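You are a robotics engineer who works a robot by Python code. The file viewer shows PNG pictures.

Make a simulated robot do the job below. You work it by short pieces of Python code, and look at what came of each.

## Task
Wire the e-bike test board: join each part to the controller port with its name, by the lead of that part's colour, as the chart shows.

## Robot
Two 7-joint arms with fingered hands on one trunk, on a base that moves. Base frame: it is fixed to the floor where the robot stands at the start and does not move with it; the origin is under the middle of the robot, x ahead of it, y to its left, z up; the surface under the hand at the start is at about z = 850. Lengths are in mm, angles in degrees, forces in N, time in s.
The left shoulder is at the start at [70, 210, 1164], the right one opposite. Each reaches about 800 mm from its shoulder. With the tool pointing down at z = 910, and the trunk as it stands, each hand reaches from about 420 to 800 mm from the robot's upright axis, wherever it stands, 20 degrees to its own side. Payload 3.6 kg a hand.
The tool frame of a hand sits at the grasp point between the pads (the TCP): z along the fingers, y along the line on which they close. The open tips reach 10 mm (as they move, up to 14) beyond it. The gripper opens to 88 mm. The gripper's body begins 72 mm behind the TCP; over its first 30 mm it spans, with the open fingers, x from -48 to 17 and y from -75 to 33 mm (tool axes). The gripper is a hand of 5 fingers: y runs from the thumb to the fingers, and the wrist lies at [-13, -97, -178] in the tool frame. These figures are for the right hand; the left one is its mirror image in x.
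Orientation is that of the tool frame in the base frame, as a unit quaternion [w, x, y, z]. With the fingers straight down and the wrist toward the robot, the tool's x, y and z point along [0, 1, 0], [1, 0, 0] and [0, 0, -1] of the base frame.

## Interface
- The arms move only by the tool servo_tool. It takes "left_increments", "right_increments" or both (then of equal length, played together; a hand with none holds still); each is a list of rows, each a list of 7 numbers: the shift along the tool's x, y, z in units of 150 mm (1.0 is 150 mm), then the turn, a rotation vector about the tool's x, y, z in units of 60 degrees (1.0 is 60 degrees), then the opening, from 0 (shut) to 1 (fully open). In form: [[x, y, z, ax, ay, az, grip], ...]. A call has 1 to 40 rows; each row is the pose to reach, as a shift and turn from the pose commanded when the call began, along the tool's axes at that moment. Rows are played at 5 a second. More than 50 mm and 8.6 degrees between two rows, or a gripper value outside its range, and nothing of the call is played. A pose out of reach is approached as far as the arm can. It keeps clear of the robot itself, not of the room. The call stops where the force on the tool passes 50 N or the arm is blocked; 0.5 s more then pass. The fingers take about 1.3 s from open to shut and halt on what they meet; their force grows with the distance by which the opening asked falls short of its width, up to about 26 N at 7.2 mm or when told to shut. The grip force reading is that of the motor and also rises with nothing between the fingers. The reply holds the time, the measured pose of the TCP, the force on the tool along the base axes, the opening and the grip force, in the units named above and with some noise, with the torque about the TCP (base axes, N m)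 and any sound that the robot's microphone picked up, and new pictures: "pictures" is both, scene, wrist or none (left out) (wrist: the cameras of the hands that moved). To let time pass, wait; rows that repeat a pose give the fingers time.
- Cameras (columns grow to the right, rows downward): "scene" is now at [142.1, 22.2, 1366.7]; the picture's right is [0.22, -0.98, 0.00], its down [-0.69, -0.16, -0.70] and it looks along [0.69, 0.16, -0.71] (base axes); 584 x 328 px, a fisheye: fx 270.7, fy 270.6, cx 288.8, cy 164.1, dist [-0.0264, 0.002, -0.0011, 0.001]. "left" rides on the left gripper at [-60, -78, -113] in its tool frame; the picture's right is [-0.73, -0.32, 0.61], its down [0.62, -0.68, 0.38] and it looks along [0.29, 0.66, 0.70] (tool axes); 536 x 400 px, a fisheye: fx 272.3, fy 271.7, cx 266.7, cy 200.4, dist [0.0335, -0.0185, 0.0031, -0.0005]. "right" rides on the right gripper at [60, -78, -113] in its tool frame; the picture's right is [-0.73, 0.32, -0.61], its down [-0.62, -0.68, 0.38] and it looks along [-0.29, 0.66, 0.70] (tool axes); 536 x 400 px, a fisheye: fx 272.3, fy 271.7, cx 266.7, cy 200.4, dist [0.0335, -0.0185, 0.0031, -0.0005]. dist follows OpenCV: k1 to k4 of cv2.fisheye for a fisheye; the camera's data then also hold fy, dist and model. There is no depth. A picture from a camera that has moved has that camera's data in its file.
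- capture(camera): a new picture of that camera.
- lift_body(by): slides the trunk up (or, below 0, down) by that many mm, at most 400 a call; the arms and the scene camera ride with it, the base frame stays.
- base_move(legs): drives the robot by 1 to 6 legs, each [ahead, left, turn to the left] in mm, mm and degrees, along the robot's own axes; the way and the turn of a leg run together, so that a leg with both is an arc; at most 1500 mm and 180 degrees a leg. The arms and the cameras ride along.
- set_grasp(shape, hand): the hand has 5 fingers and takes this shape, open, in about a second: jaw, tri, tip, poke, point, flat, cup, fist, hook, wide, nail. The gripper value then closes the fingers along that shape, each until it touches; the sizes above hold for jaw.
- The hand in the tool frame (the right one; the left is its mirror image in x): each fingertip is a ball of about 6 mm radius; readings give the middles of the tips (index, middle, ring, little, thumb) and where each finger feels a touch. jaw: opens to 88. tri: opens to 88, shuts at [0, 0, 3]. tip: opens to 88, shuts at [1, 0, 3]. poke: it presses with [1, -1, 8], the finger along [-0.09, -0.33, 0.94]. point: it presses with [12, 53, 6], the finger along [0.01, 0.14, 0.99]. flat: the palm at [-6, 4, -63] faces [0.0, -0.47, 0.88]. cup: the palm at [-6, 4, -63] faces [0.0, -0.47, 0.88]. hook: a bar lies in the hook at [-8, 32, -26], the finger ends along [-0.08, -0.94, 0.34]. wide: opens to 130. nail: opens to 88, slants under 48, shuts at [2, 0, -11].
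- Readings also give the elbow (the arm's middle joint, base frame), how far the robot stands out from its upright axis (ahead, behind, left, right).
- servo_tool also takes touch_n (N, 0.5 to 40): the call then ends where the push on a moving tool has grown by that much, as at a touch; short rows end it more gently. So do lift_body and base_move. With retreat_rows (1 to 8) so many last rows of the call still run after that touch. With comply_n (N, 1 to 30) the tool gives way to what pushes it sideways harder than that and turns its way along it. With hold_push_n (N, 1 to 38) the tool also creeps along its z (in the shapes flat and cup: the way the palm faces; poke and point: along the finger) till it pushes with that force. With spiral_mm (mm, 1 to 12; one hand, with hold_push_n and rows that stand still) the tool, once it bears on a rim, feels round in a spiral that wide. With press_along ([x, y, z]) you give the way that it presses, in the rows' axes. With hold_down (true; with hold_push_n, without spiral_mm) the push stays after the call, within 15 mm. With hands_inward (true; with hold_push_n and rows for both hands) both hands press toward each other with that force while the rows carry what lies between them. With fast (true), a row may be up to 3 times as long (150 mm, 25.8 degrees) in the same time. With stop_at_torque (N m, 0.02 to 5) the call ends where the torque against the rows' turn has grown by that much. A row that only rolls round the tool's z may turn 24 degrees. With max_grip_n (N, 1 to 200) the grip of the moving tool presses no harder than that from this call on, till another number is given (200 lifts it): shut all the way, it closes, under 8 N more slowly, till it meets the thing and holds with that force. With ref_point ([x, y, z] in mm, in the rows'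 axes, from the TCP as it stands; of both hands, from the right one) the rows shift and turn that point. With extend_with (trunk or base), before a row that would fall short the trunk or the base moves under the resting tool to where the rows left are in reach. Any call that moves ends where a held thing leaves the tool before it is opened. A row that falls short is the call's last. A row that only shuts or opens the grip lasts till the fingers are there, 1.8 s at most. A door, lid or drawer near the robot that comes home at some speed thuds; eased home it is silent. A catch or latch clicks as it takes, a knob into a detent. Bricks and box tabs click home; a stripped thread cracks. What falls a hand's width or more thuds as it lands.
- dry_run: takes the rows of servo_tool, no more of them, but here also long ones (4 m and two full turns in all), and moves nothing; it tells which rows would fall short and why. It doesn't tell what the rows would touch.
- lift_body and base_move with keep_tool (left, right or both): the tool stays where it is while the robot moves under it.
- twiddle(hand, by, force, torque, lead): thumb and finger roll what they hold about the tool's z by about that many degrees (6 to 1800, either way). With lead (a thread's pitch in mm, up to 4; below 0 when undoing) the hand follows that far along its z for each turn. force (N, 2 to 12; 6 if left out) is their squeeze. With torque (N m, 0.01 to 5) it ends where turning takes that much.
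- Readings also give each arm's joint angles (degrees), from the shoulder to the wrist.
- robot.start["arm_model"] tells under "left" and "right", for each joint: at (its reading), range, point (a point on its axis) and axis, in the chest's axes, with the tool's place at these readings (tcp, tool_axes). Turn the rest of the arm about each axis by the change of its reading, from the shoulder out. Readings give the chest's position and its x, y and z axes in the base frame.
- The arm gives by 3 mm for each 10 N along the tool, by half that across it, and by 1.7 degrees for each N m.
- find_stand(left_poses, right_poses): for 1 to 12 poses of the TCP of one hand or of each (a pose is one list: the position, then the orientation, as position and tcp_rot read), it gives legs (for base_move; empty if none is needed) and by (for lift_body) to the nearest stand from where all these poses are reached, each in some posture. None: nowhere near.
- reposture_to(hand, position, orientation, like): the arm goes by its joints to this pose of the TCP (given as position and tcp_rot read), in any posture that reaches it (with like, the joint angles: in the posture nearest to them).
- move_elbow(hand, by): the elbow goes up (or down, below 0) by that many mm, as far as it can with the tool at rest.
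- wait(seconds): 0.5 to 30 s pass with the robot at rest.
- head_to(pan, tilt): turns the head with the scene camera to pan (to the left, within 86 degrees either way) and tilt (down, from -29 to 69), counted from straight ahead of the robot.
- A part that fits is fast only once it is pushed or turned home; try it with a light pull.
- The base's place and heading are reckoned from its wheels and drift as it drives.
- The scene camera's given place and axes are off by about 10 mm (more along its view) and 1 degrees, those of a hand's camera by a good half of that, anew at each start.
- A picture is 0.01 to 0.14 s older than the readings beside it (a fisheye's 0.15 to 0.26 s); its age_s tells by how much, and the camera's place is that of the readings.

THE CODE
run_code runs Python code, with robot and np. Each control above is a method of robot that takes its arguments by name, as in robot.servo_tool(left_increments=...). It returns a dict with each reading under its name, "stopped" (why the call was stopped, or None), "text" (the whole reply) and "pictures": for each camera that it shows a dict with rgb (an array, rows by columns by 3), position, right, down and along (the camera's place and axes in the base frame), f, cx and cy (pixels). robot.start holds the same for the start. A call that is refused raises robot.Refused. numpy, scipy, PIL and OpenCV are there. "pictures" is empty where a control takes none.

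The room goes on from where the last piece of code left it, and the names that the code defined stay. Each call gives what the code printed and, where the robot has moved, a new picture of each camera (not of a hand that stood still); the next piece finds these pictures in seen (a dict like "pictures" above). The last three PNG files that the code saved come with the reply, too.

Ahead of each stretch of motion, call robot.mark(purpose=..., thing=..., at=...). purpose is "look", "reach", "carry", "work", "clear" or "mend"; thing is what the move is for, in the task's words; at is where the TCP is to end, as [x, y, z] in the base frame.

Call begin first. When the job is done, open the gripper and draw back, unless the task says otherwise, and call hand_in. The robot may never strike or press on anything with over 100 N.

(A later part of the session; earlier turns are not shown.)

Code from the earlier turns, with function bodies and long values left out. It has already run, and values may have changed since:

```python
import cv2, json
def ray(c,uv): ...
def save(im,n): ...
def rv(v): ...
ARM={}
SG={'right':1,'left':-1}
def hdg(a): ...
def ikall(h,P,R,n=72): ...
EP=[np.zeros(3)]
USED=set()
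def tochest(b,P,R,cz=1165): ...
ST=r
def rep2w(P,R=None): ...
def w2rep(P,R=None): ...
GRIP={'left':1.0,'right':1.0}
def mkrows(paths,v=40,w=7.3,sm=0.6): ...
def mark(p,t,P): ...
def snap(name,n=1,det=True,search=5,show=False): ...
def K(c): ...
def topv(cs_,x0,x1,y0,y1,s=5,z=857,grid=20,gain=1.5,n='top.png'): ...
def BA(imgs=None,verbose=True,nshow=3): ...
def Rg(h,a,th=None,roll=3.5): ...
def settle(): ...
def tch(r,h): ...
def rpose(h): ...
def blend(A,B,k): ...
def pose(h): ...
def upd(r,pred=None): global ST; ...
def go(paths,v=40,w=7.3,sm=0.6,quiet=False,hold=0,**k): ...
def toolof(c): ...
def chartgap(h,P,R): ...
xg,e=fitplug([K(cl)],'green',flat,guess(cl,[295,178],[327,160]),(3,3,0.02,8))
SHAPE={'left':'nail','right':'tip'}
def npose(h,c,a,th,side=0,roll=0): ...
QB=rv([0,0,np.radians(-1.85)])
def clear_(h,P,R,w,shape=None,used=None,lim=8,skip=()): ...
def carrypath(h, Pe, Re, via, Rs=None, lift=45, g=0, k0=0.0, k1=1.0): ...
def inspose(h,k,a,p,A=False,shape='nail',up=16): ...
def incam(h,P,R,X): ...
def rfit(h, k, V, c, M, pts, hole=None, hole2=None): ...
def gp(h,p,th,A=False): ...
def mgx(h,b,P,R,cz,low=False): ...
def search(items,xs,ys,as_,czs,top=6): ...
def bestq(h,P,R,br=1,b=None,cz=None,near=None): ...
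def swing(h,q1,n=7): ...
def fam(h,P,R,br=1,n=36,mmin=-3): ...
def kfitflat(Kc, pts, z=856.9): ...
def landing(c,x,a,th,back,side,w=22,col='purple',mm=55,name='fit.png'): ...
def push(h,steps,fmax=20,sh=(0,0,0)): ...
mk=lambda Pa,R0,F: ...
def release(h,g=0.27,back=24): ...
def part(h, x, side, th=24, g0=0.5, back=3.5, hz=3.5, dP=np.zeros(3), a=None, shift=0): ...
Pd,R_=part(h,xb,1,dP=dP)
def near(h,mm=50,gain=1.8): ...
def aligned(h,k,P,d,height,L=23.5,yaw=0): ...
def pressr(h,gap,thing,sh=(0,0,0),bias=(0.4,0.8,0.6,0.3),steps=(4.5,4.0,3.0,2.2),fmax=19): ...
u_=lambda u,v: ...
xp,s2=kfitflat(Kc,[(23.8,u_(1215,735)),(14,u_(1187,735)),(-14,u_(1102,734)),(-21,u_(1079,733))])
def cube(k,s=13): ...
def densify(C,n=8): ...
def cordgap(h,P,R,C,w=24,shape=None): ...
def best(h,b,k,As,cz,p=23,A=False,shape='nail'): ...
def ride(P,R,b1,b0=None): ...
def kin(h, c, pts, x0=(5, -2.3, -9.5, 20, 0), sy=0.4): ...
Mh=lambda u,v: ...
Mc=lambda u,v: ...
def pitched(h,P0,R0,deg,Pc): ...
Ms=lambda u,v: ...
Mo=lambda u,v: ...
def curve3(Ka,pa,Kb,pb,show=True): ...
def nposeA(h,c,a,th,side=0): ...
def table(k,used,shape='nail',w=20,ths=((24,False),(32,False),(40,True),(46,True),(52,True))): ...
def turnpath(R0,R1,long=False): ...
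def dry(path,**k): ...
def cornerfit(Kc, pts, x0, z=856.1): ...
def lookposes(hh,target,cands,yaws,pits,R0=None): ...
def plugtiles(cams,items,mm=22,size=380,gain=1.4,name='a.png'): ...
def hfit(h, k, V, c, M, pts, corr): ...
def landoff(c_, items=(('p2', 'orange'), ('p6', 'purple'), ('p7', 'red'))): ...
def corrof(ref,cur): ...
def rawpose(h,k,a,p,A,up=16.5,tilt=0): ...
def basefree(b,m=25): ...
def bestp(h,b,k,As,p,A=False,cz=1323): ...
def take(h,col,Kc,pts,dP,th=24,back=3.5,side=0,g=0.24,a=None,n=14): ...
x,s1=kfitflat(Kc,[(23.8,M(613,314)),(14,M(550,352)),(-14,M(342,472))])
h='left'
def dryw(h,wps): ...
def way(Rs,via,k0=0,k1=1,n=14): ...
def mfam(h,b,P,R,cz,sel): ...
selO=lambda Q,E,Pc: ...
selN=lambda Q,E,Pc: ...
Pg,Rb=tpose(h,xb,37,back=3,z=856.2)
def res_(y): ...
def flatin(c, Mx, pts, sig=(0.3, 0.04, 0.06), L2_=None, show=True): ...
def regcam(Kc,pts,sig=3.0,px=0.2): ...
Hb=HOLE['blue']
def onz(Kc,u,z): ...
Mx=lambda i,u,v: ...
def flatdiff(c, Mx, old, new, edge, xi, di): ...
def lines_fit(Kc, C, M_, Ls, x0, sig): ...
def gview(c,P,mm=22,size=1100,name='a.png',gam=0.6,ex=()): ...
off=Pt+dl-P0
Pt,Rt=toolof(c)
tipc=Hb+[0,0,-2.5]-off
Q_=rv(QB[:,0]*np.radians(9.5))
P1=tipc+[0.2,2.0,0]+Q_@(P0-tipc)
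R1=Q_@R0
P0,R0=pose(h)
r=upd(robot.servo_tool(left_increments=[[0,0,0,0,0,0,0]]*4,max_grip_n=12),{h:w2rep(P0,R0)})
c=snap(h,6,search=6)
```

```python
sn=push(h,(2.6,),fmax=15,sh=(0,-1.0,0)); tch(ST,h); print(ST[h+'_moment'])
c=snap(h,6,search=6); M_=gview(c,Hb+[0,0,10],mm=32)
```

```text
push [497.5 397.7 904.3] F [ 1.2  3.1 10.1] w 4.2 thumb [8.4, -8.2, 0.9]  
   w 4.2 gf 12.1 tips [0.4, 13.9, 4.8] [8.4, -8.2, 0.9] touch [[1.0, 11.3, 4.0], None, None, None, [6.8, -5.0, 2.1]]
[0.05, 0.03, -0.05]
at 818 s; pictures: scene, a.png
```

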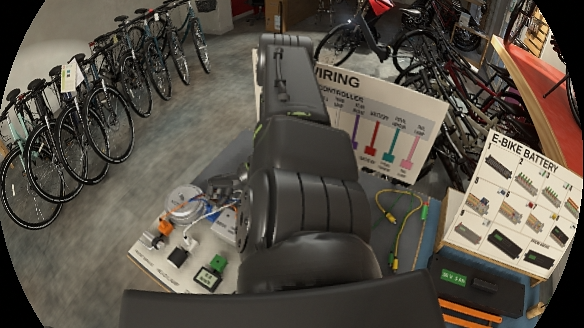

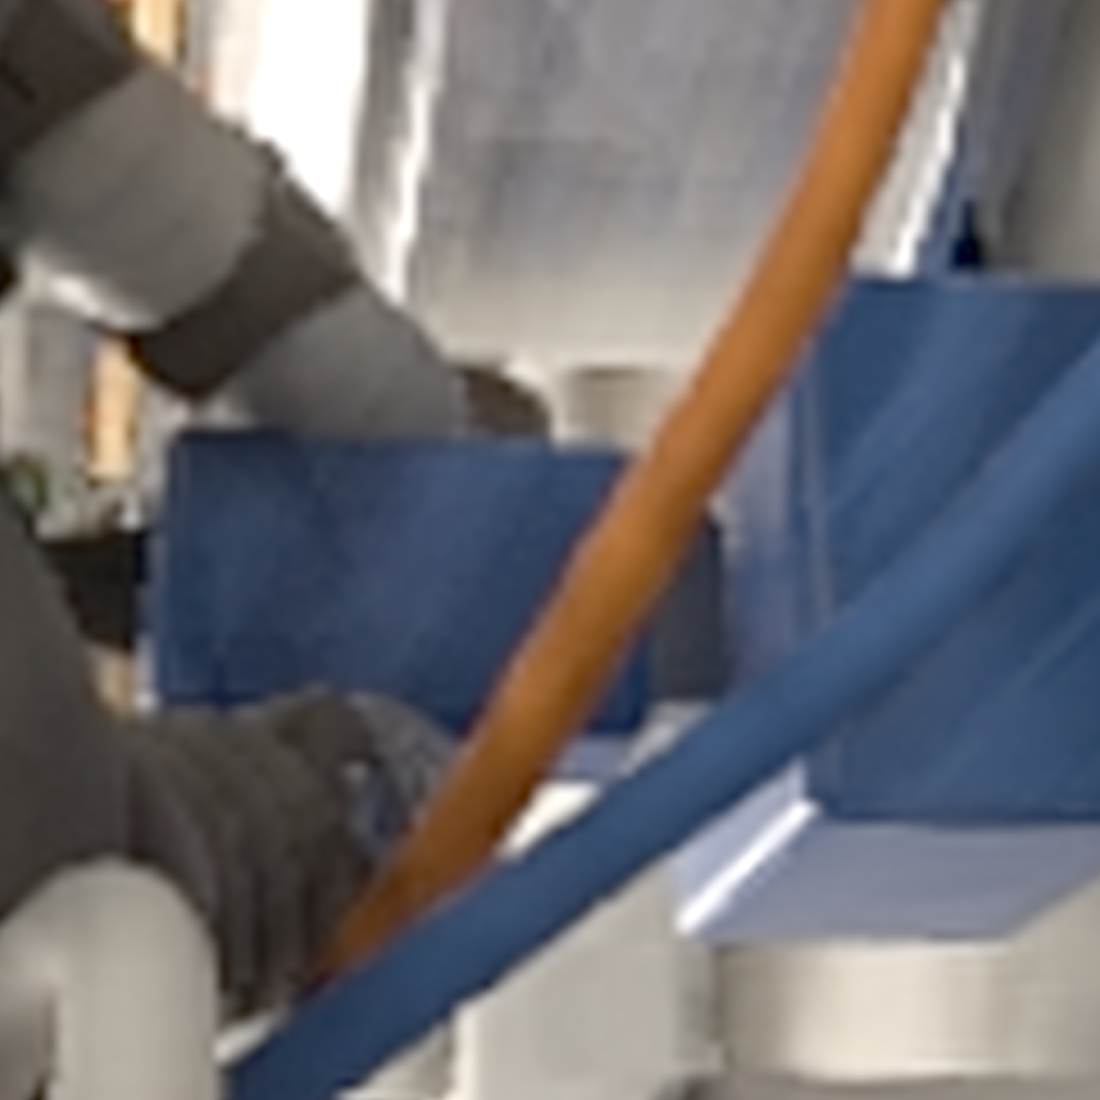

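```python
sn=push(h,(2.4,),fmax=18,sh=(0,-0.2,0)); tch(ST,h); print(ST[h+'_moment'])
c=snap(h,6,search=6); M_=gview(c,Hb+[0,0,10],mm=32)
```

```text
push [496.6 396.2 902.2] F [ 0.2  2.6 12.8] w 4.2 thumb [8.4, -8.2, 0.9]  
   w 4.2 gf 12.2 tips [0.4, 13.9, 4.8] [8.4, -8.2, 0.9] touch [[0.2, 12.0, 4.9], None, None, None, [7.3, -4.4, 2.0]]
[0.04, 0.09, -0.09]
at 819 s; pictures: scene, a.png
```

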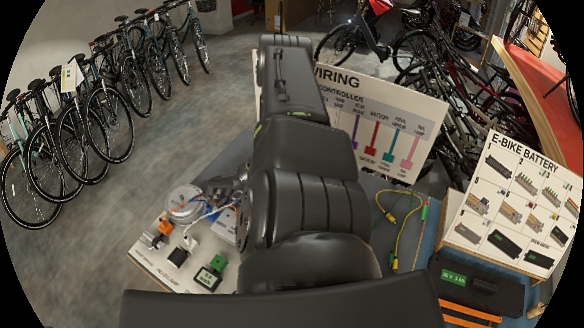

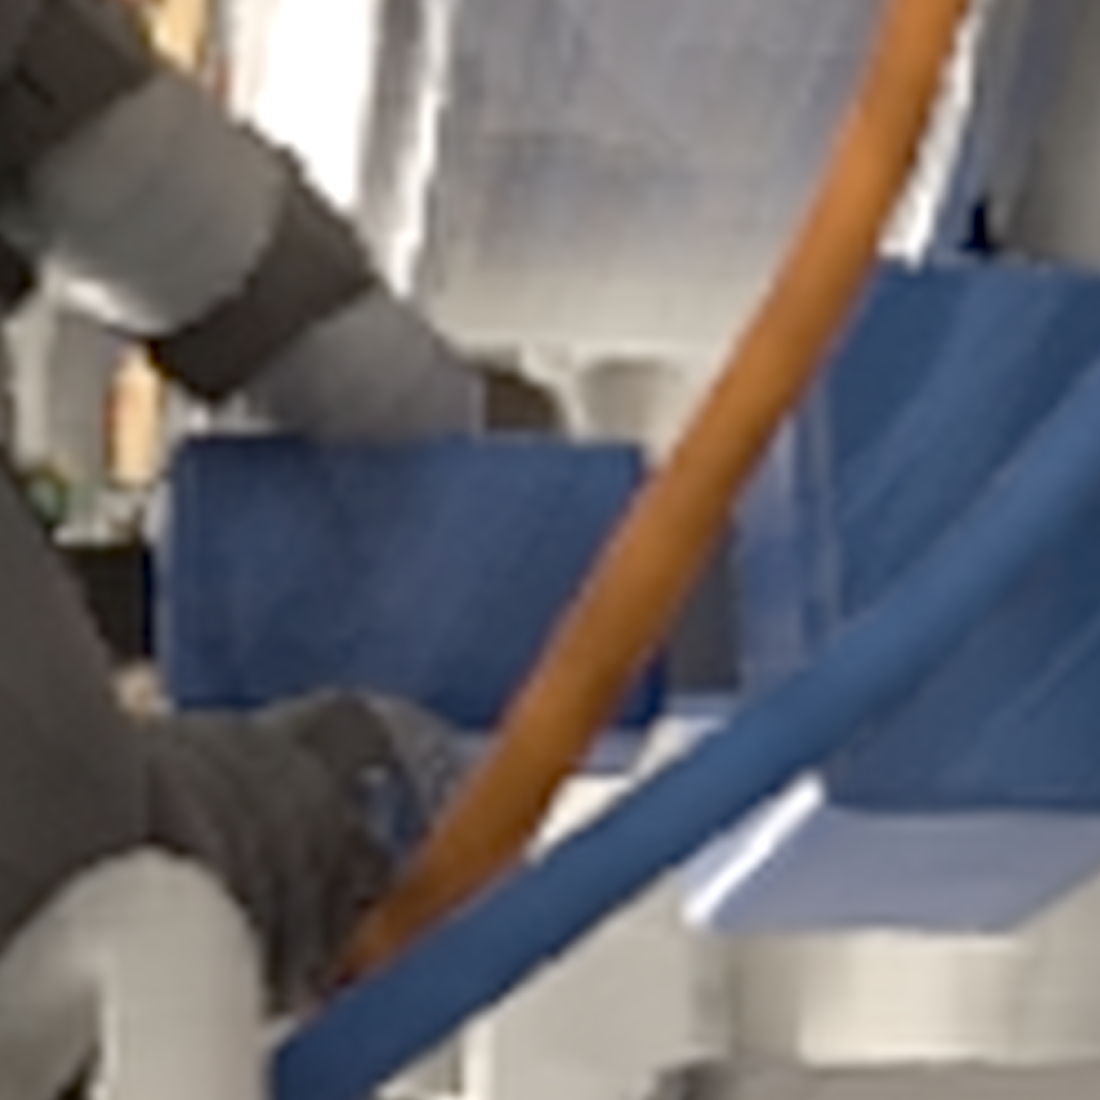

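```python
P0,R0=pose(h); tipc=Hb-off; Q_=rv([0,0,np.radians(-5)]); P1=tipc+[0,0.4,-1.2]+Q_@(P0-tipc); R1=Q_@R0
print(clear_(h,P1+off+[0,0,-5],R1,11,'tip',USED,lim=10))
r=go({h:[(P1,R1,0)]},v=1.0,w=1.7,sm=0.3,hold=2,quiet=True,touch_n=7); tch(r,h); print(rep2w(*rpose(h))[0],r[h+'_force'],r[h+'_moment'],'snap' in r['text'])
c=snap(h,6,search=6); M_=gview(c,Hb+[0,0,10],mm=32)
```

```text
[(-4.4, 'Sblue', 'th1'), (-2.3, 'ctrl', 'th2')]
   w 4.2 gf 12.1 tips [0.4, 13.9, 4.8] [8.3, -8.2, 1.2] touch [[1.0, 12.6, 4.8], None, None, None, [7.8, -5.6, 2.5]]
[497.26 395.06 900.2 ] [1.1, 1.7, 8.4] [0.05, 0.08, 0.02] True
at 821 s; pictures: scene, left, a.png
```

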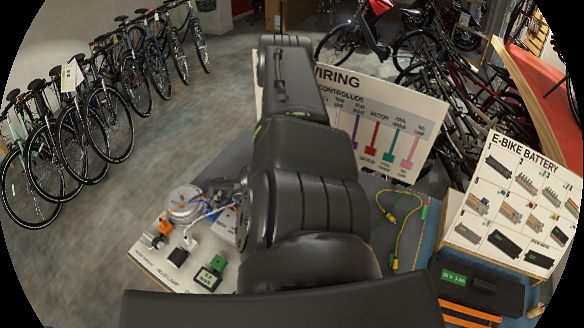

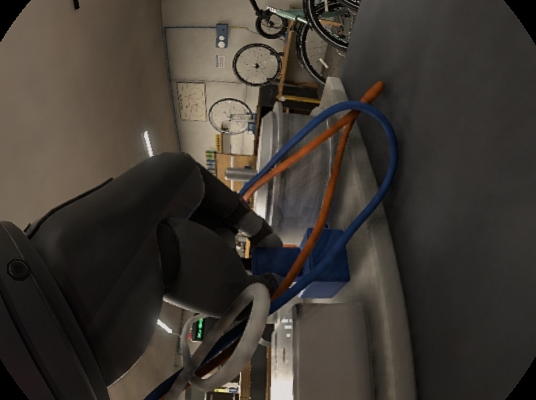

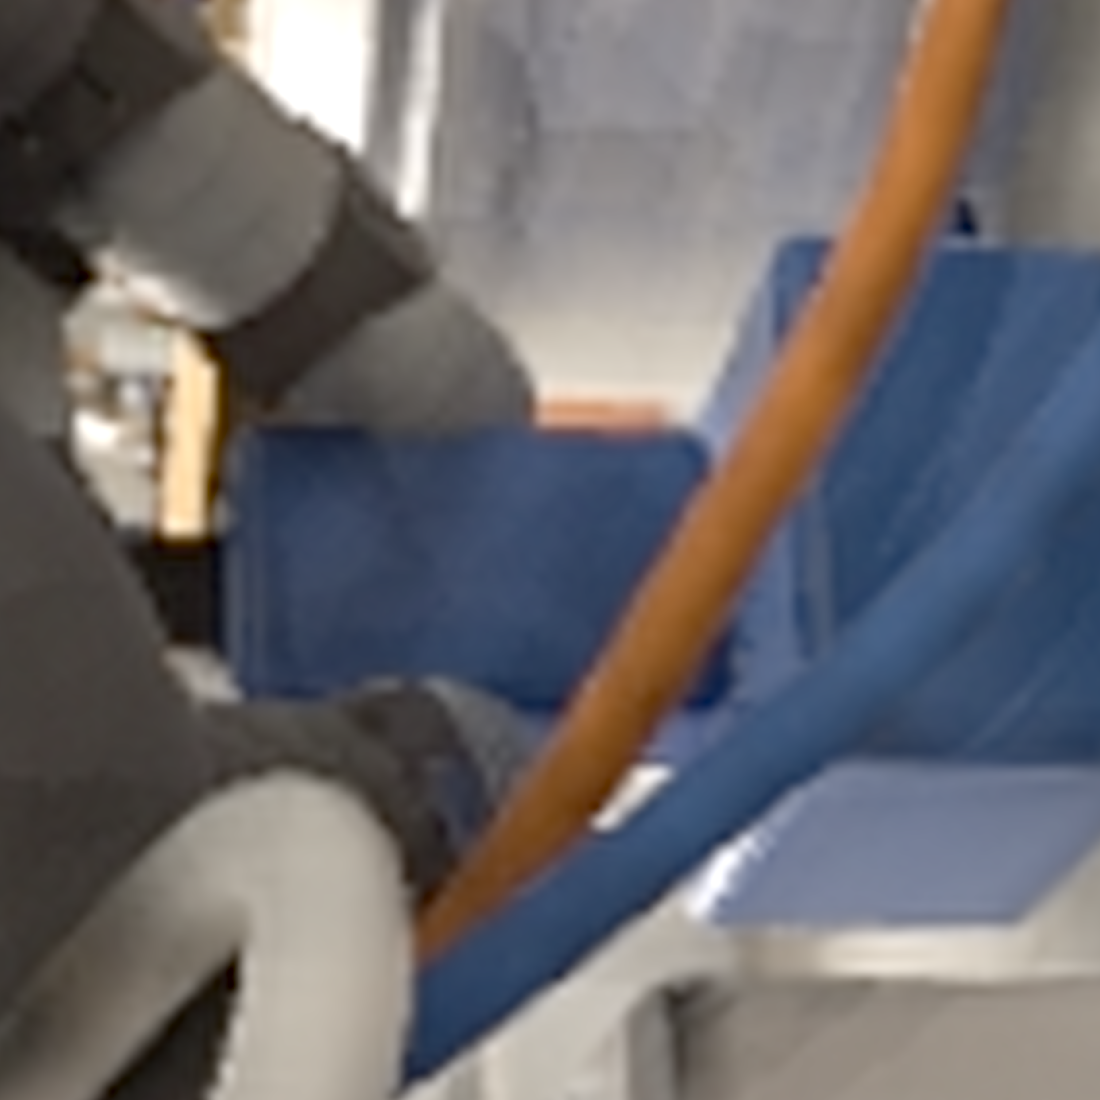

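```python
push(h,(1.8,),fmax=15); USED.add('blue')
P0,R0=pose(h); mark('clear','seated blue plug',P0+[20,0,25])
r=go({h:[(P0+[0,0.8,7.0],R0,0)]},v=3.5,sm=0.3,quiet=True); print(r[h+'_force'])
P0,R0=pose(h); r=upd(robot.servo_tool(left_increments=[[0,0,0,0,0,0,0.24]]),{h:w2rep(P0,R0)}); GRIP[h]=0.24; tch(r,h); print(r[h+'_force'])
c=snap(h,6,search=6); M_=gview(c,Hb+[0,0,15],mm=50)
print(clear_(h,P0+off,R0,22,'tip',USED,lim=10))
```

```text
push [496.  396.  898.7] F [ 1.3  2.4 10.7] w 4.2 thumb [8.3, -8.2, 1.2]  
[0.2, 0.8, 0.0]
   w 20.8 gf 0.1 tips [0.5, 17.0, 4.4] [-0.8, -17.7, 2.6] touch [None, None, None, None, [-3.8, -31.5, -10.3]]
[1.0, 0.6, 1.3]
[(-0.7, 'ctrl', 'th2'), (-0.1, 'plug_blue', 'idx1'), (4.0, 'Sblue', 'th1'), (6.4, 'motor', 'idx1')]
at 824 s; pictures: scene, left, a.png
```

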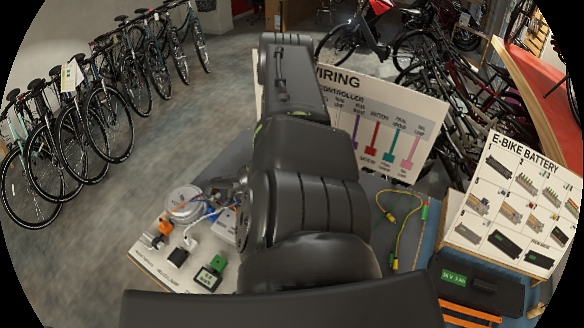

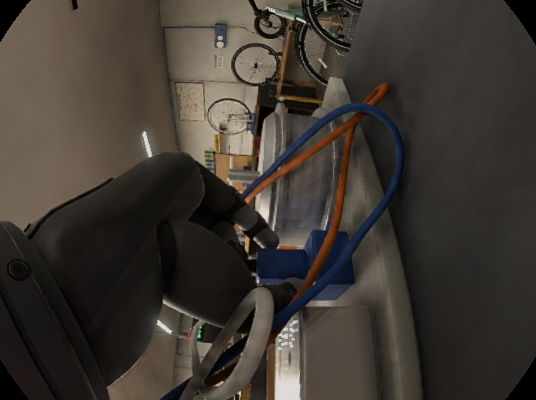

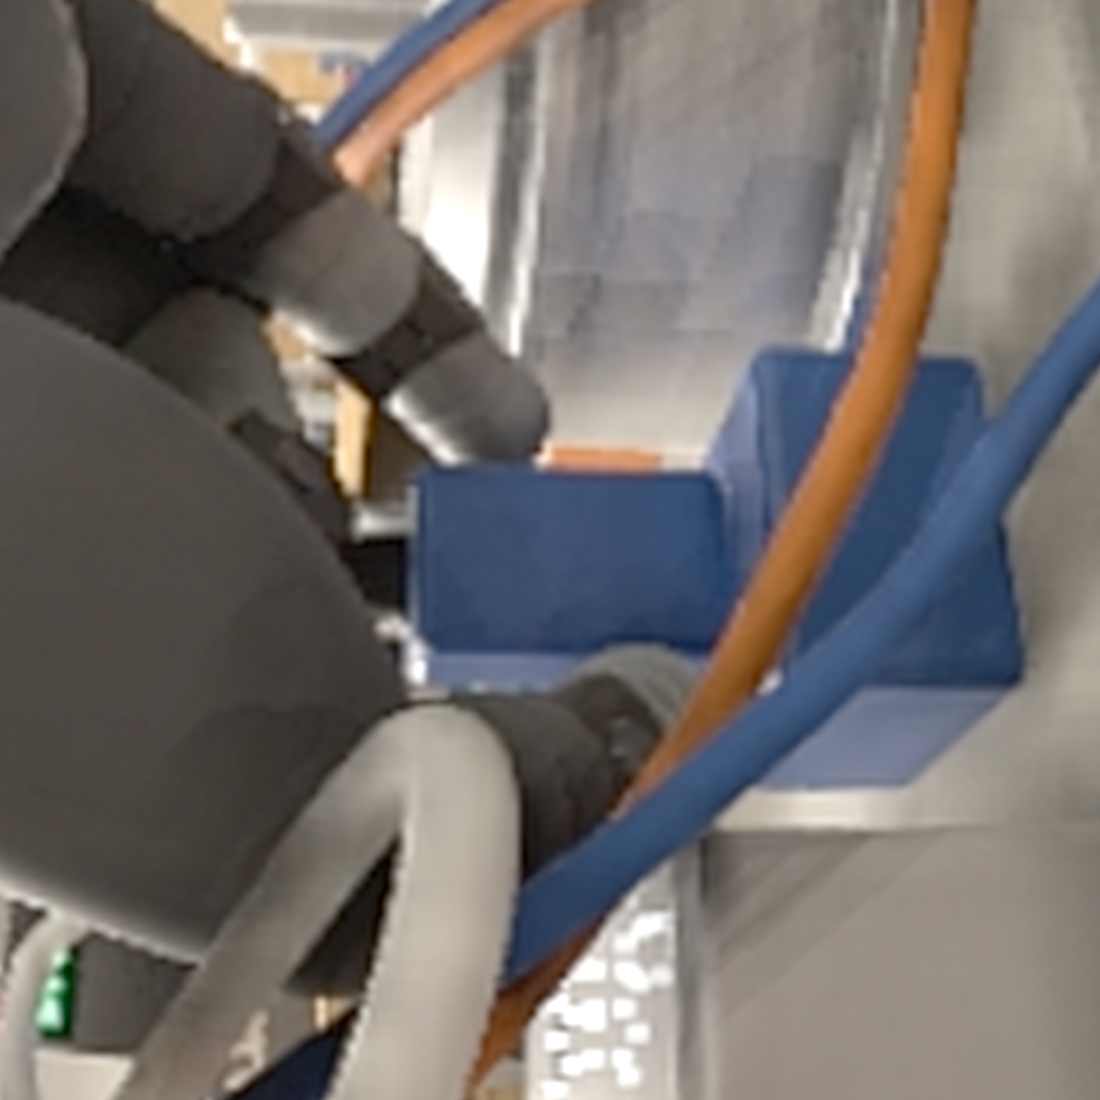

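```python
P0,R0=pose(h); Rn=inspose(h,'blue',186,45,False,'tip')[1]
path=[(P0+[6,0.5,8],R0,0.26),(P0+[24,3,28],blend((P0,R0),(P0,Rn),0.4)[1],0.26),(P0+[48,5,70],Rn,0.26),(P0+[60,0,105],Rn,0.26)]
print(dry({h:path},v=12)); mark('clear','seated blue plug',path[-1][0])
r=go({h:path},v=12,w=5,sm=0.5,touch_n=5)
c=snap(h,3,search=9); c1=snap('scene',4,search=9); BA(verbose=False); print(list(c['obs']),list(c1['obs']),EP[-1])
save(cv2.resize(np.clip(np.asarray(c['rgb'])*1.4,0,255).astype(np.uint8),None,fx=2.4,fy=2.4,interpolation=cv2.INTER_CUBIC),'hands.png')
```

```text
(True, 'every row is in reach')
t 829.8 stopped: None | base [123.5, 42.5, -58.7] chest z 1279.0
  >> left joints allow a turn about the tool's z of [140.0, -40.0]
  left [ 556.62  396.88 1008.19] F [-1.0, 0.4, 0.4] w 22.0 gf 0.1 q [-12 120 -88 100 125 -56  95]
[] ['p1', 'green'] [2.2  4.12 0.47]
at 830 s; pictures: scene, left, hands.png
```

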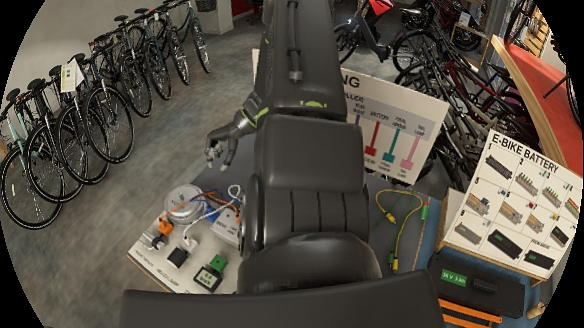

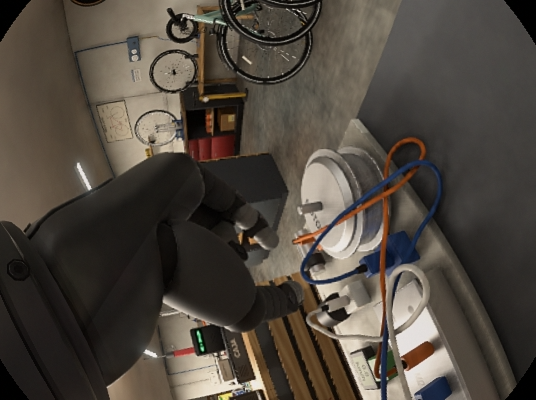

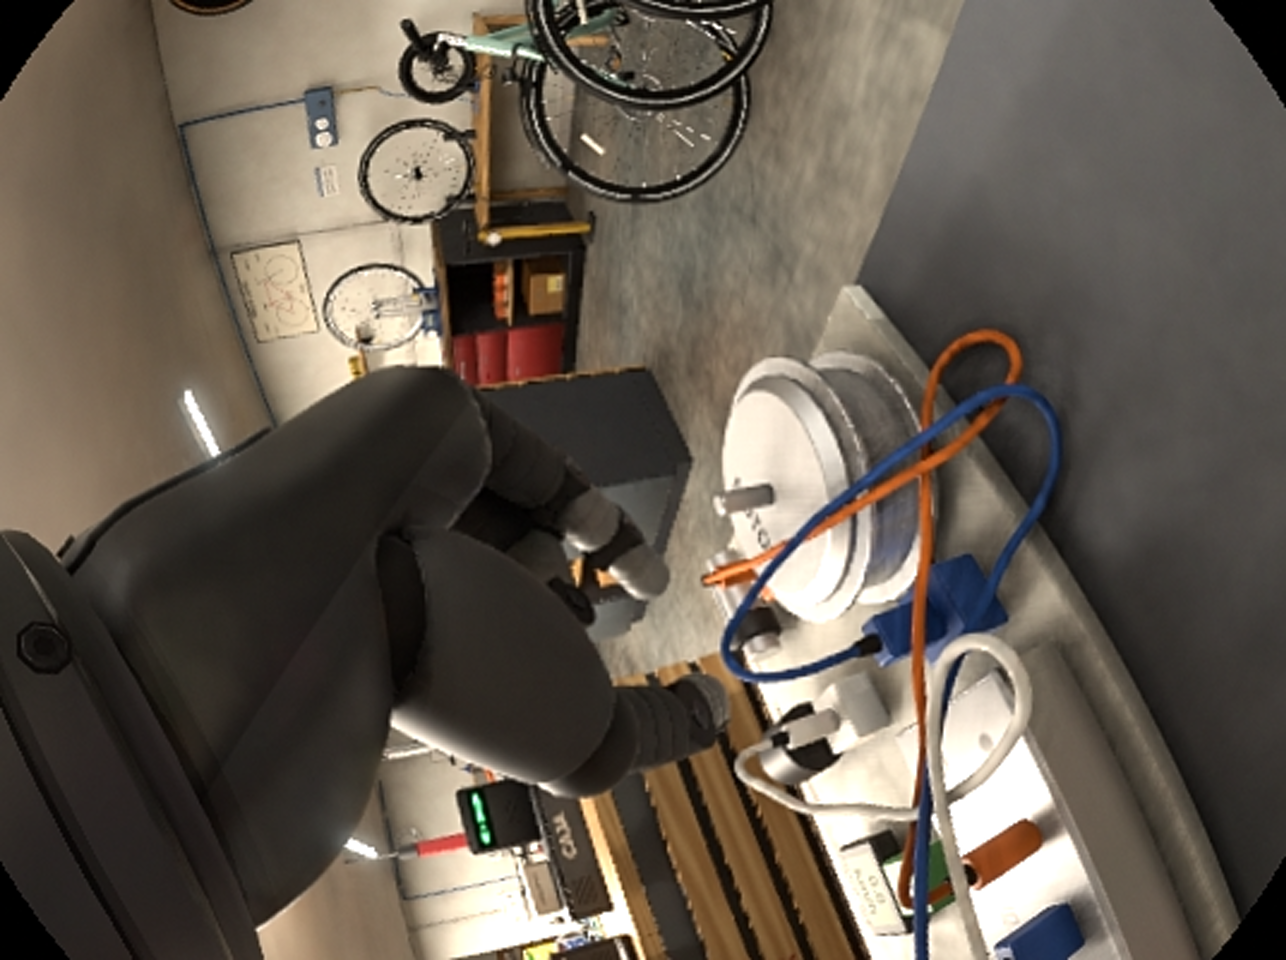

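```python
cB=c; c1B=c1
def mN(hh,b,P,R,cz):
    Pc_,Rc_=tochest(b,P,R,cz); W=Pc_+Rc_@ARM[hh]['wt']
    if W[0]<150 and abs(W[1])<290: return -97
    o=ikall(hh,Pc_,Rc_,n=24)
    if o is None: return -99
    Q,m,E=o; ok=(E[:,2]>Pc_[2]+110)&(E[:,1]*-SG[hh]>200)&(Q[:,2]<70)
    return m[ok].max() if ok.any() else -98
opt={'p1':[('left',False,26,a) for a in (-85,-75)]+[('left',False,32,95)],
     'p4':[('left',False,32,a) for a in (-90,-80,95)],
     'green':[('left',False,25,a) for a in (-58,-20,0,20,45,70,90)],
     'yellow':[('left',False,25,a) for a in (-75,-50,-20,0,20,45,70)]}
PO={k:[(o,inspose(o[0],k,o[3],o[2],o[1],'nail',up=20)) for o in v] for k,v in opt.items()}
GG=[npose('left',[585,-76,855],188,25),npose('left',[600,20,855],175,25)]
import time as _t; t0=_t.time(); out=[]
for x in (0,50,100,140,180):
  for y in (100,160,220,280,340):
    for a in (-60,-45,-30,-15):
      for cz_ in (1200,1290,1390):
        g_=min(mN('left',(x,y,a),*g,cz_) for g in GG)
        if g_<5: continue
        ms={k:max((round(mN('left',(x,y,a),*p,cz_)),o[3]) for o,p in v) for k,v in PO.items()}
        out.append((min(min(v[0] for v in ms.values()),round(g_)),(x,y,a),cz_,round(g_),ms))
out.sort(key=lambda t:-t[0]); [print(o) for o in out[:14]]; print(_t.time()-t0)
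print('p1 best'); [print(o) for o in sorted(out,key=lambda t:-min(t[3],t[4]['p1'][0]))[:8]];
print('green best'); [print(o) for o in sorted(out,key=lambda t:-min(t[3],t[4]['green'][0]))[:8]];
```

```text
(21, (140, 220, -45), 1390, 29, {'p1': (21, -75), 'p4': (40, -80), 'green': (33, -58), 'yellow': (40, -75)})
(19, (100, 280, -45), 1290, 31, {'p1': (29, -75), 'p4': (36, -90), 'green': (19, -58), 'yellow': (23, -75)})
(19, (140, 160, -30), 1290, 40, {'p1': (19, -75), 'p4': (33, -80), 'green': (19, -20), 'yellow': (19, -75)})
(19, (140, 220, -30), 1290, 35, {'p1': (21, -85), 'p4': (34, -90), 'green': (19, -58), 'yellow': (21, -75)})
(19, (180, 160, -30), 1390, 36, {'p1': (19, -75), 'p4': (37, -80), 'green': (36, -58), 'yellow': (39, -75)})
(18, (100, 340, -60), 1290, 36, {'p1': (24, -75), 'p4': (33, -90), 'green': (18, -58), 'yellow': (21, -75)})
(18, (180, 220, -30), 1290, 38, {'p1': (26, -85), 'p4': (28, -90), 'green': (18, -58), 'yellow': (18, -75)})
(17, (140, 280, -45), 1290, 43, {'p1': (29, -85), 'p4': (29, -90), 'green': (17, -58), 'yellow': (20, -75)})
(17, (180, 160, -15), 1290, 27, {'p1': (21, -75), 'p4': (32, -80), 'green': (17, -20), 'yellow': (20, -75)})
(16, (100, 220, -30), 1290, 19, {'p1': (23, -75), 'p4': (37, -80), 'green': (16, -58), 'yellow': (25, -75)})
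(15, (140, 160, -30), 1390, 17, {'p1': (15, -75), 'p4': (32, -80), 'green': (33, -58), 'yellow': (42, -75)})
(14, (100, 280, -60), 1290, 44, {'p1': (14, -75), 'p4': (33, -90), 'green': (14, -58), 'yellow': (18, -75)})
(14, (100, 280, -60), 1390, 14, {'p1': (18, -75), 'p4': (37, -80), 'green': (27, -58), 'yellow': (41, -75)})
(14, (180, 160, -30), 1290, 40, {'p1': (23, -75), 'p4': (29, -90), 'green': (14, -58), 'yellow': (16, -75)})
6.946897029876709
p1 best
(19, (100, 280, -45), 1290, 31, {'p1': (29, -75), 'p4': (36, -90), 'green': (19, -58), 'yellow': (23, -75)})
(17, (140, 280, -45), 1290, 43, {'p1': (29, -85), 'p4': (29, -90), 'green': (17, -58), 'yellow': (20, -75)})
(-51, (180, 280, -45), 1290, 45, {'p1': (29, -85), 'p4': (23, -90), 'green': (-51, 90), 'yellow': (18, -75)})
(-16, (140, 340, -60), 1290, 43, {'p1': (28, -75), 'p4': (18, -80), 'green': (-16, 90), 'yellow': (19, -75)})
(18, (180, 220, -30), 1290, 38, {'p1': (26, -85), 'p4': (28, -90), 'green': (18, -58), 'yellow': (18, -75)})
(4, (50, 340, -60), 1200, 34, {'p1': (26, -75), 'p4': (29, -90), 'green': (4, -58), 'yellow': (10, -75)})
(-27, (180, 340, -60), 1290, 49, {'p1': (26, -85), 'p4': (17, -80), 'green': (-27, 90), 'yellow': (18, -75)})
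(-61, (180, 340, -45), 1290, 34, {'p1': (26, -85), 'p4': (24, -90), 'green': (-61, 90), 'yellow': (23, -75)})
green best
(19, (180, 160, -30), 1390, 36, {'p1': (19, -75), 'p4': (37, -80), 'green': (36, -58), 'yellow': (39, -75)})
(21, (140, 220, -45), 1390, 29, {'p1': (21, -75), 'p4': (40, -80), 'green': (33, -58), 'yellow': (40, -75)})
(-97, (180, 220, -45), 1390, 42, {'p1': (24, -75), 'p4': (42, -80), 'green': (28, -58), 'yellow': (-97, 45)})
(-45, (140, 280, -60), 1390, 34, {'p1': (20, -85), 'p4': (41, -80), 'green': (27, -58), 'yellow': (-45, 45)})
(9, (140, 100, -30), 1390, 34, {'p1': (9, 95), 'p4': (26, -80), 'green': (25, -58), 'yellow': (42, -75)})
(-2, (50, 100, -30), 1200, 25, {'p1': (-2, -75), 'p4': (15, -80), 'green': (24, -58), 'yellow': (13, -75)})
(-97, (180, 100, -30), 1390, 42, {'p1': (9, -75), 'p4': (31, -80), 'green': (24, -58), 'yellow': (-97, 70)})
(-97, (180, 160, -45), 1390, 46, {'p1': (15, -75), 'p4': (37, -80), 'green': (24, -58), 'yellow': (-97, 70)})
at 830 s; pictures: none, as the robot has not moved
```

```python
mark('look','green lead',pose(h)[0])
r=upd(robot.head_to(pan=45,tilt=55)); c1=snap('scene',10,search=9); BA(verbose=False)
topv([c1],520,860,-180,120,s=3.2,grid=20,gain=1.6)
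```

```text
at 831 s; pictures: scene, top.png
```

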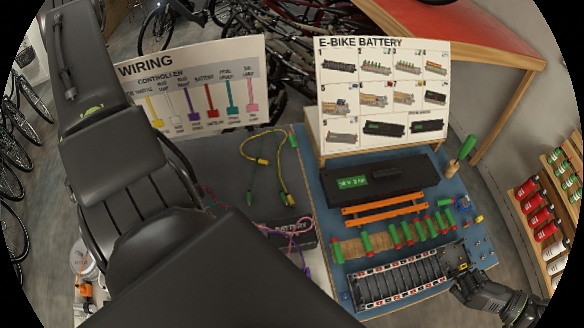

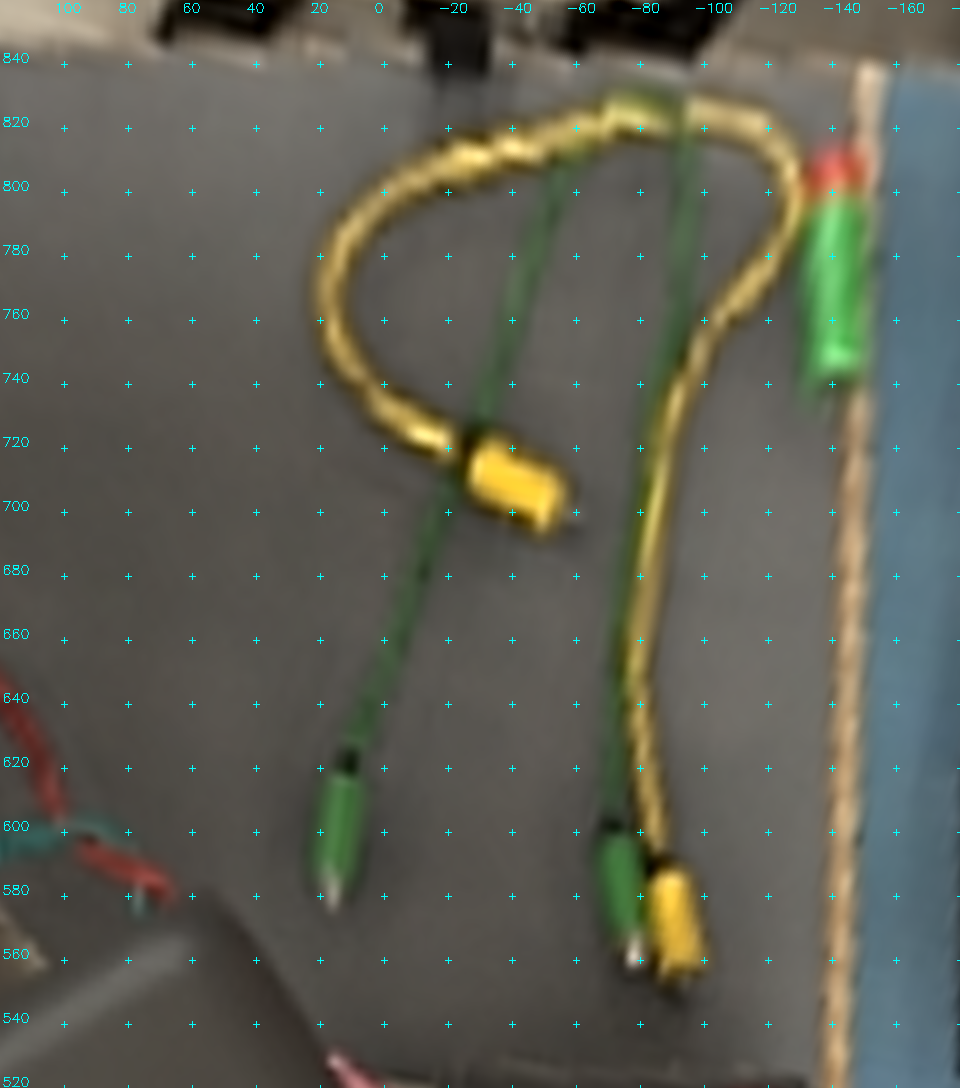

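```python
Pg,Rg2=npose(h,[589,-72,855],190,25); Pa=Pg+[0,0,48]; P0,R0=pose(h)
for k0,k1,Rs in ((0.0,1.0,[Rb]),(0.1,1.0,[Rb]),(0,1,[]),(0.1,0.95,[Rg(h,240,35,0)])):
    path,an=carrypath(h,Pa,Rg2,[(625,310,1030),(660,140,1020),(640,-20,975),Pa+[4,4,22]],Rs=Rs,lift=6,g=0.26,k0=k0,k1=k1); print(k0,k1,round(an),len(mkrows({h:path},v=30)[0]['left_increments']),dry({h:path},v=30))
print(dryw(h,[(p,R) for p,R,g in path]+[(Pg,Rg2)]))
```

```text
0.0 1.0 199 31 (True, 'every row is in reach')
0.1 1.0 199 32 (True, 'every row is in reach')
0 1 177 28 (True, 'every row is in reach')
0.1 0.95 190 32 (True, 'every row is in reach')
every row is in reach
at 831 s; pictures: scene
```

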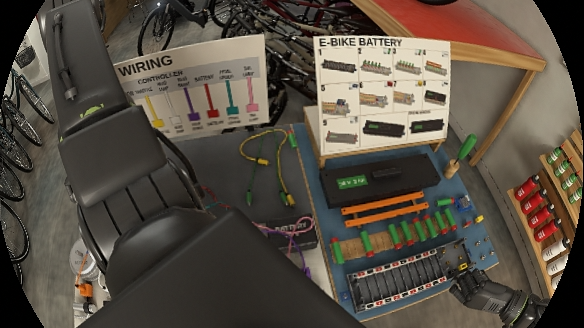

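```python
mark('reach','green lead, first plug',Pg)
upd(robot.set_grasp(shape='nail',hand=h)); SHAPE[h]='nail'; GRIP[h]=1.0
path,an=carrypath(h,Pa,Rg2,[(625,310,1030),(660,140,1020),(640,-20,975),Pa+[4,4,22]],Rs=[Rg(h,240,35,0)],lift=6,g=0.4,k0=0.05,k1=0.95)
path=[(p,R,1.0-0.55*i/(len(path)-1)) for i,(p,R,g) in enumerate(path)]
rows,ab=mkrows({h:path},v=30); print(min(chartgap(h,P,R) for P,R in ab[h]),dry({h:path},v=30))
r=go({h:path},v=30); r=settle()
c,Kc,dP,M_=near(h,mm=60)
```

```text
123.27364434183494 (True, 'every row is in reach')
t 839.0 stopped: None | base [123.5, 42.5, -58.7] chest z 1279.7
  >> left joints allow a turn about the tool's z of [70.0, 0.0]
  left [586.56 -74.17 891.51] F [0.7, -0.3, -0.8] w 41.3 gf 0.1 q [-18  89 -30 110 -40  16 130]
pinch [585.25 -72.49 903.92] dP [ 3.04  0.23 -2.08]
at 839 s; pictures: scene, left, fit.png
```

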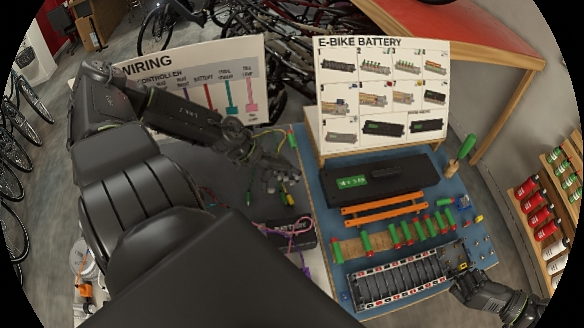

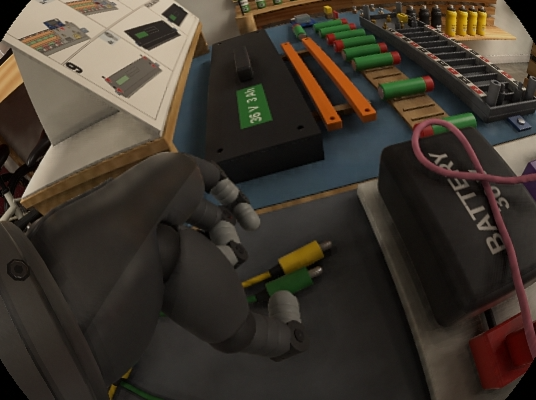

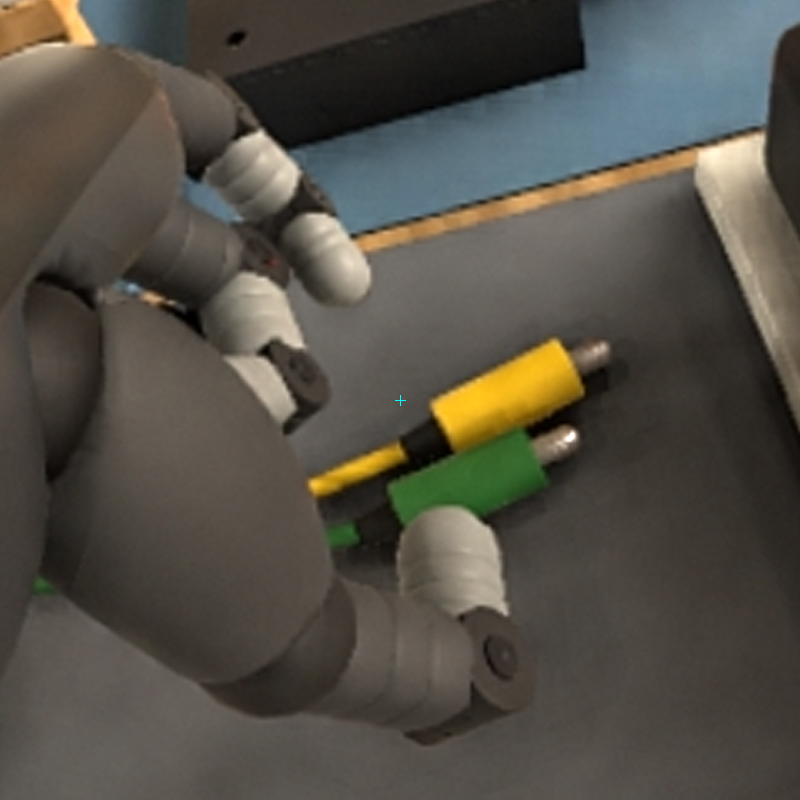

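```python
xg,s1=kfitflat(Kc,[(23.8,M_(579,435)),(14,M_(538,457)),(-22,M_(358,530))]); xy,s2=kfitflat(Kc,[(23.8,M_(611,350)),(14,M_(570,368)),(-22,M_(403,449))]); print(xg,s1,xy,s2)
cy=onz(Kc,M_(315,487),854.5); cg=onz(Kc,M_(330,538),855); print('yellow cord',cy,onz(Kc,M_(360,468),855.7),'green cord',cg)
print(ST[h+'_fingertips'])
# the index goes into the gap between the cords
Rs_=Rg(h,190,25,0); Rs_=rv(hdg(190)*np.radians(-7))@Rs_; print('index side dips',Rs_[2,1])
gap=np.r_[(onz(Kc,M_(340,477),855)[:2]+(xg[:2]-21*hdg(xg[3])[:2]))/2+0.7*dP[:2],856.6]; print(gap)
Pd=gap-Rs_@[0,39,0]; mark('work','yellow plug, away from the green one',Pd)
r=go({h:[(Pd+[0,0,24],Rs_,0.75)]},v=10,quiet=True,hold=1); r=settle(); print(r[h+'_fingertips'],r[h+'_gripper_width'])
c=snap(h,2); Kc=K(c); Pt,Rt=toolof(c); dP=pose(h)[0]-Pt; print(dP); M_=gview(c,gap,mm=60,size=900,gam=0.8,ex=[gap-0.7*dP*[1,1,0]])
```

```text
Traceback (most recent call last):
  File "code459", line 1, in <module>
    xg,s1=kfitflat(Kc,[(23.8,M_(579,435)),(14,M_(538,457)),(-22,M_(358,530))]); xy,s2=kfitflat(Kc,[(23.8,M_(611,350)),(14,M_(570,368)),(-22,M_(403,449))]); print(xg,s1,xy,s2)
          ~~~~~~~~^^^^^^^^^^^^^^^^^^^^^^^^^^^^^^^^^^^^^^^^^^^^^^^^^^^^^^^^^^^^
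  File "code257", line 4, in kfitflat
    X=np.array([onz(Kc,q,z)[0] for s,q in pts]); S=np.array([s for s,q in pts]); A_=np.c_[np.ones(len(S)),S]; co=np.linalg.lstsq(A_,X[:,:2],rcond=None)[0]
                                                                                                                                    ~^^^^^^
IndexError: too many indices for array: array is 1-dimensional, but 2 were indexed
at 839 s; pictures: none, as the robot has not moved
```

```python
def onz(c,uv,z):
    d=ray(c,uv); return c['position']+d*((z-c['position'][2])/d[:,2:3])
xg,s1=kfitflat(Kc,[(23.8,M_(579,435)),(14,M_(538,457)),(-22,M_(358,530))]); xy,s2=kfitflat(Kc,[(23.8,M_(611,350)),(14,M_(570,368)),(-22,M_(403,449))]); print(xg,s1,xy,s2)
print('yellow cord',onz(Kc,M_(315,487),854.5)[0],onz(Kc,M_(360,468),855.7)[0],'green cord',onz(Kc,M_(330,538),855)[0])
print(ST[h+'_fingertips'])
Rs_=rv(hdg(190)*np.radians(-7))@Rg(h,190,25,0); print('index side dips',Rs_[2,1])
gap=np.r_[(onz(Kc,M_(330,481),855)[0][:2]+(xg[:2]-22*hdg(xg[3])[:2]))/2+0.7*dP[:2],856.6]; print(gap)
```

```text
[582.71 -75.6  856.8  188.84] 1.0311078269286633 [571.21 -91.34 856.8  191.05] 1.0273268225234384
yellow cord [613.48 -84.54 854.5 ] [603.23 -85.73 855.7 ] green cord [611.74 -72.58 855.  ]
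[[-1.4, 26.2, -11.2], [7.7, -3.1, -39.8], [21.1, -5.5, -45.9], [31.1, -6.2, -52.4], [-2.1, -26.3, -12.7]]
index side dips -0.12186934340514745
[609.36 -78.37 856.6 ]
at 839 s; pictures: none, as the robot has not moved
```

```python
Pd=gap-Rs_@[0,39,0]; mark('work','yellow plug, away from the green one',Pd)
r=go({h:[(Pd+[0,0,24],Rs_,0.75)]},v=10,quiet=True,hold=1); r=settle(); print(r[h+'_fingertips'],r[h+'_gripper_width'])
c=snap(h,2); Kc=K(c); Pt,Rt=toolof(c); dP=pose(h)[0]-Pt; print(dP,'index',pose(h)[0]+Rs_@r[h+'_fingertips'][0],'thumb',pose(h)[0]+Rs_@r[h+'_fingertips'][4]); M_=gview(c,gap,mm=60,size=900,gam=0.8,ex=[gap-0.7*dP*[1,1,0]])
```

```text
[[-0.1, 39.6, 0.0], [7.7, -3.1, -39.8], [21.1, -5.5, -45.9], [31.1, -6.2, -52.4], [0.8, -38.5, -1.6]] 66.0
[ 1.01 -0.76 -1.19] index [609.47 -79.51 880.74] thumb [597.5   -3.03 891.32]
at 842 s; pictures: scene, left, a.png
```

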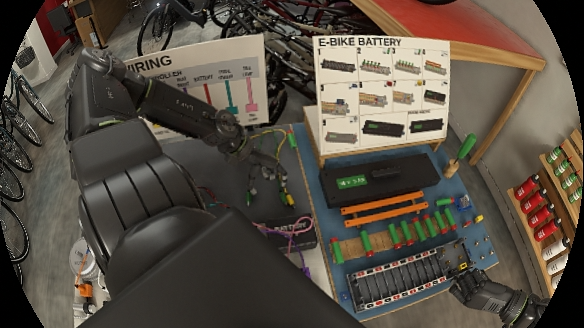

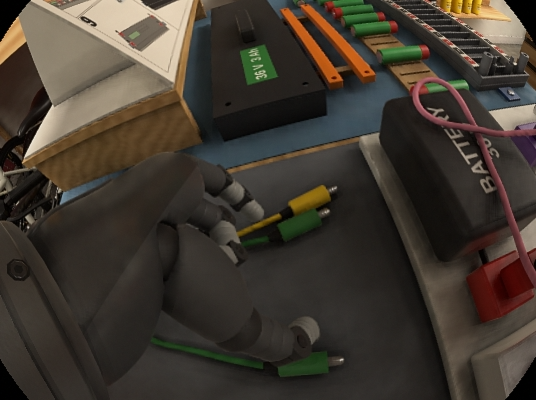

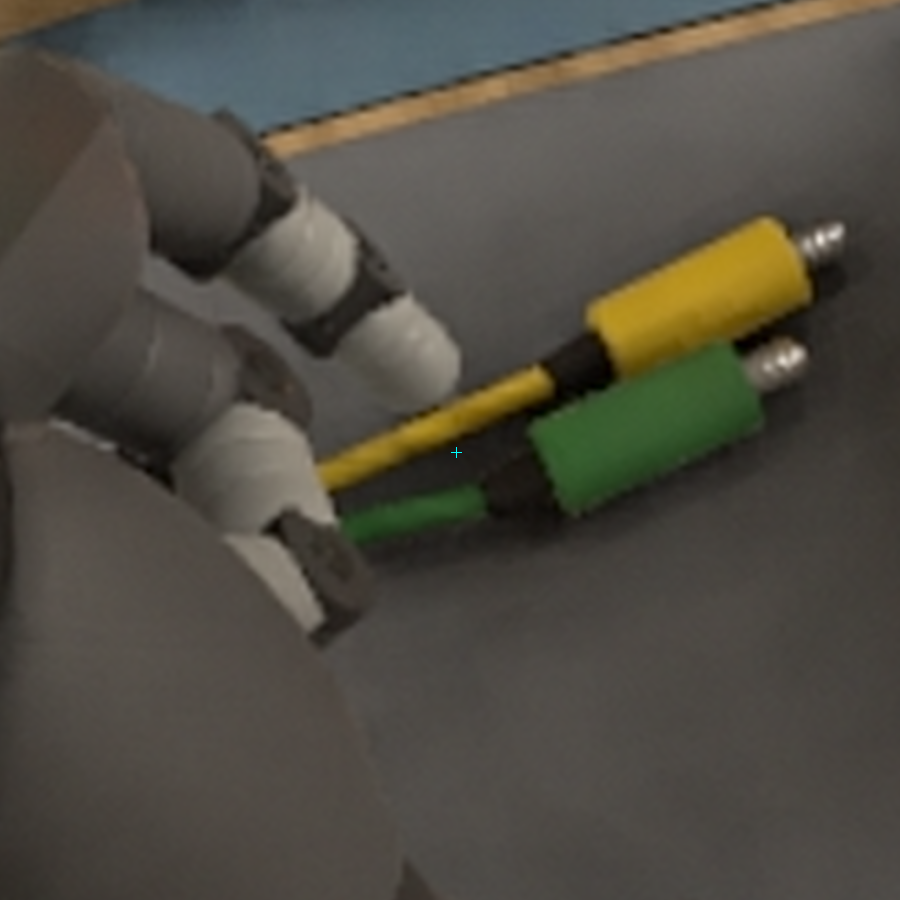

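```python
P0,R0=pose(h); Pd=P0+[0,1.2,-22.5]
r=go({h:[(Pd+[0,0,8],R0,0.75),(Pd,R0,0.75)]},v=5,sm=0.3,touch_n=2.5,quiet=True); print(pose(h)[0]-Pd,r[h+'_force'],r.get(h+'_touch'))
P0,R0=pose(h); up=[0,0,0.8 if r['stopped'] else 0]
r=go({h:[(P0+up+[-6,-13,0],R0,0.75),(P0+up+[-19,-23,0],R0,0.75),(P0+up+[-28,-34,0],R0,0.75)]},v=5,sm=0.5,touch_n=4,quiet=True); print(r[h+'_force'],r.get(h+'_touch'))
c=snap(h,2); Kc=K(c); Pt,Rt=toolof(c); dP=pose(h)[0]-Pt; M_=gview(c,np.array([583,-82,857.]),mm=65,size=900,gam=0.8)
```

```text
[-0.16  0.34  0.02] [0.0, -0.3, -0.5] None
[0.9, 0.2, 0.9] None
at 846 s; pictures: scene, left, a.png
```

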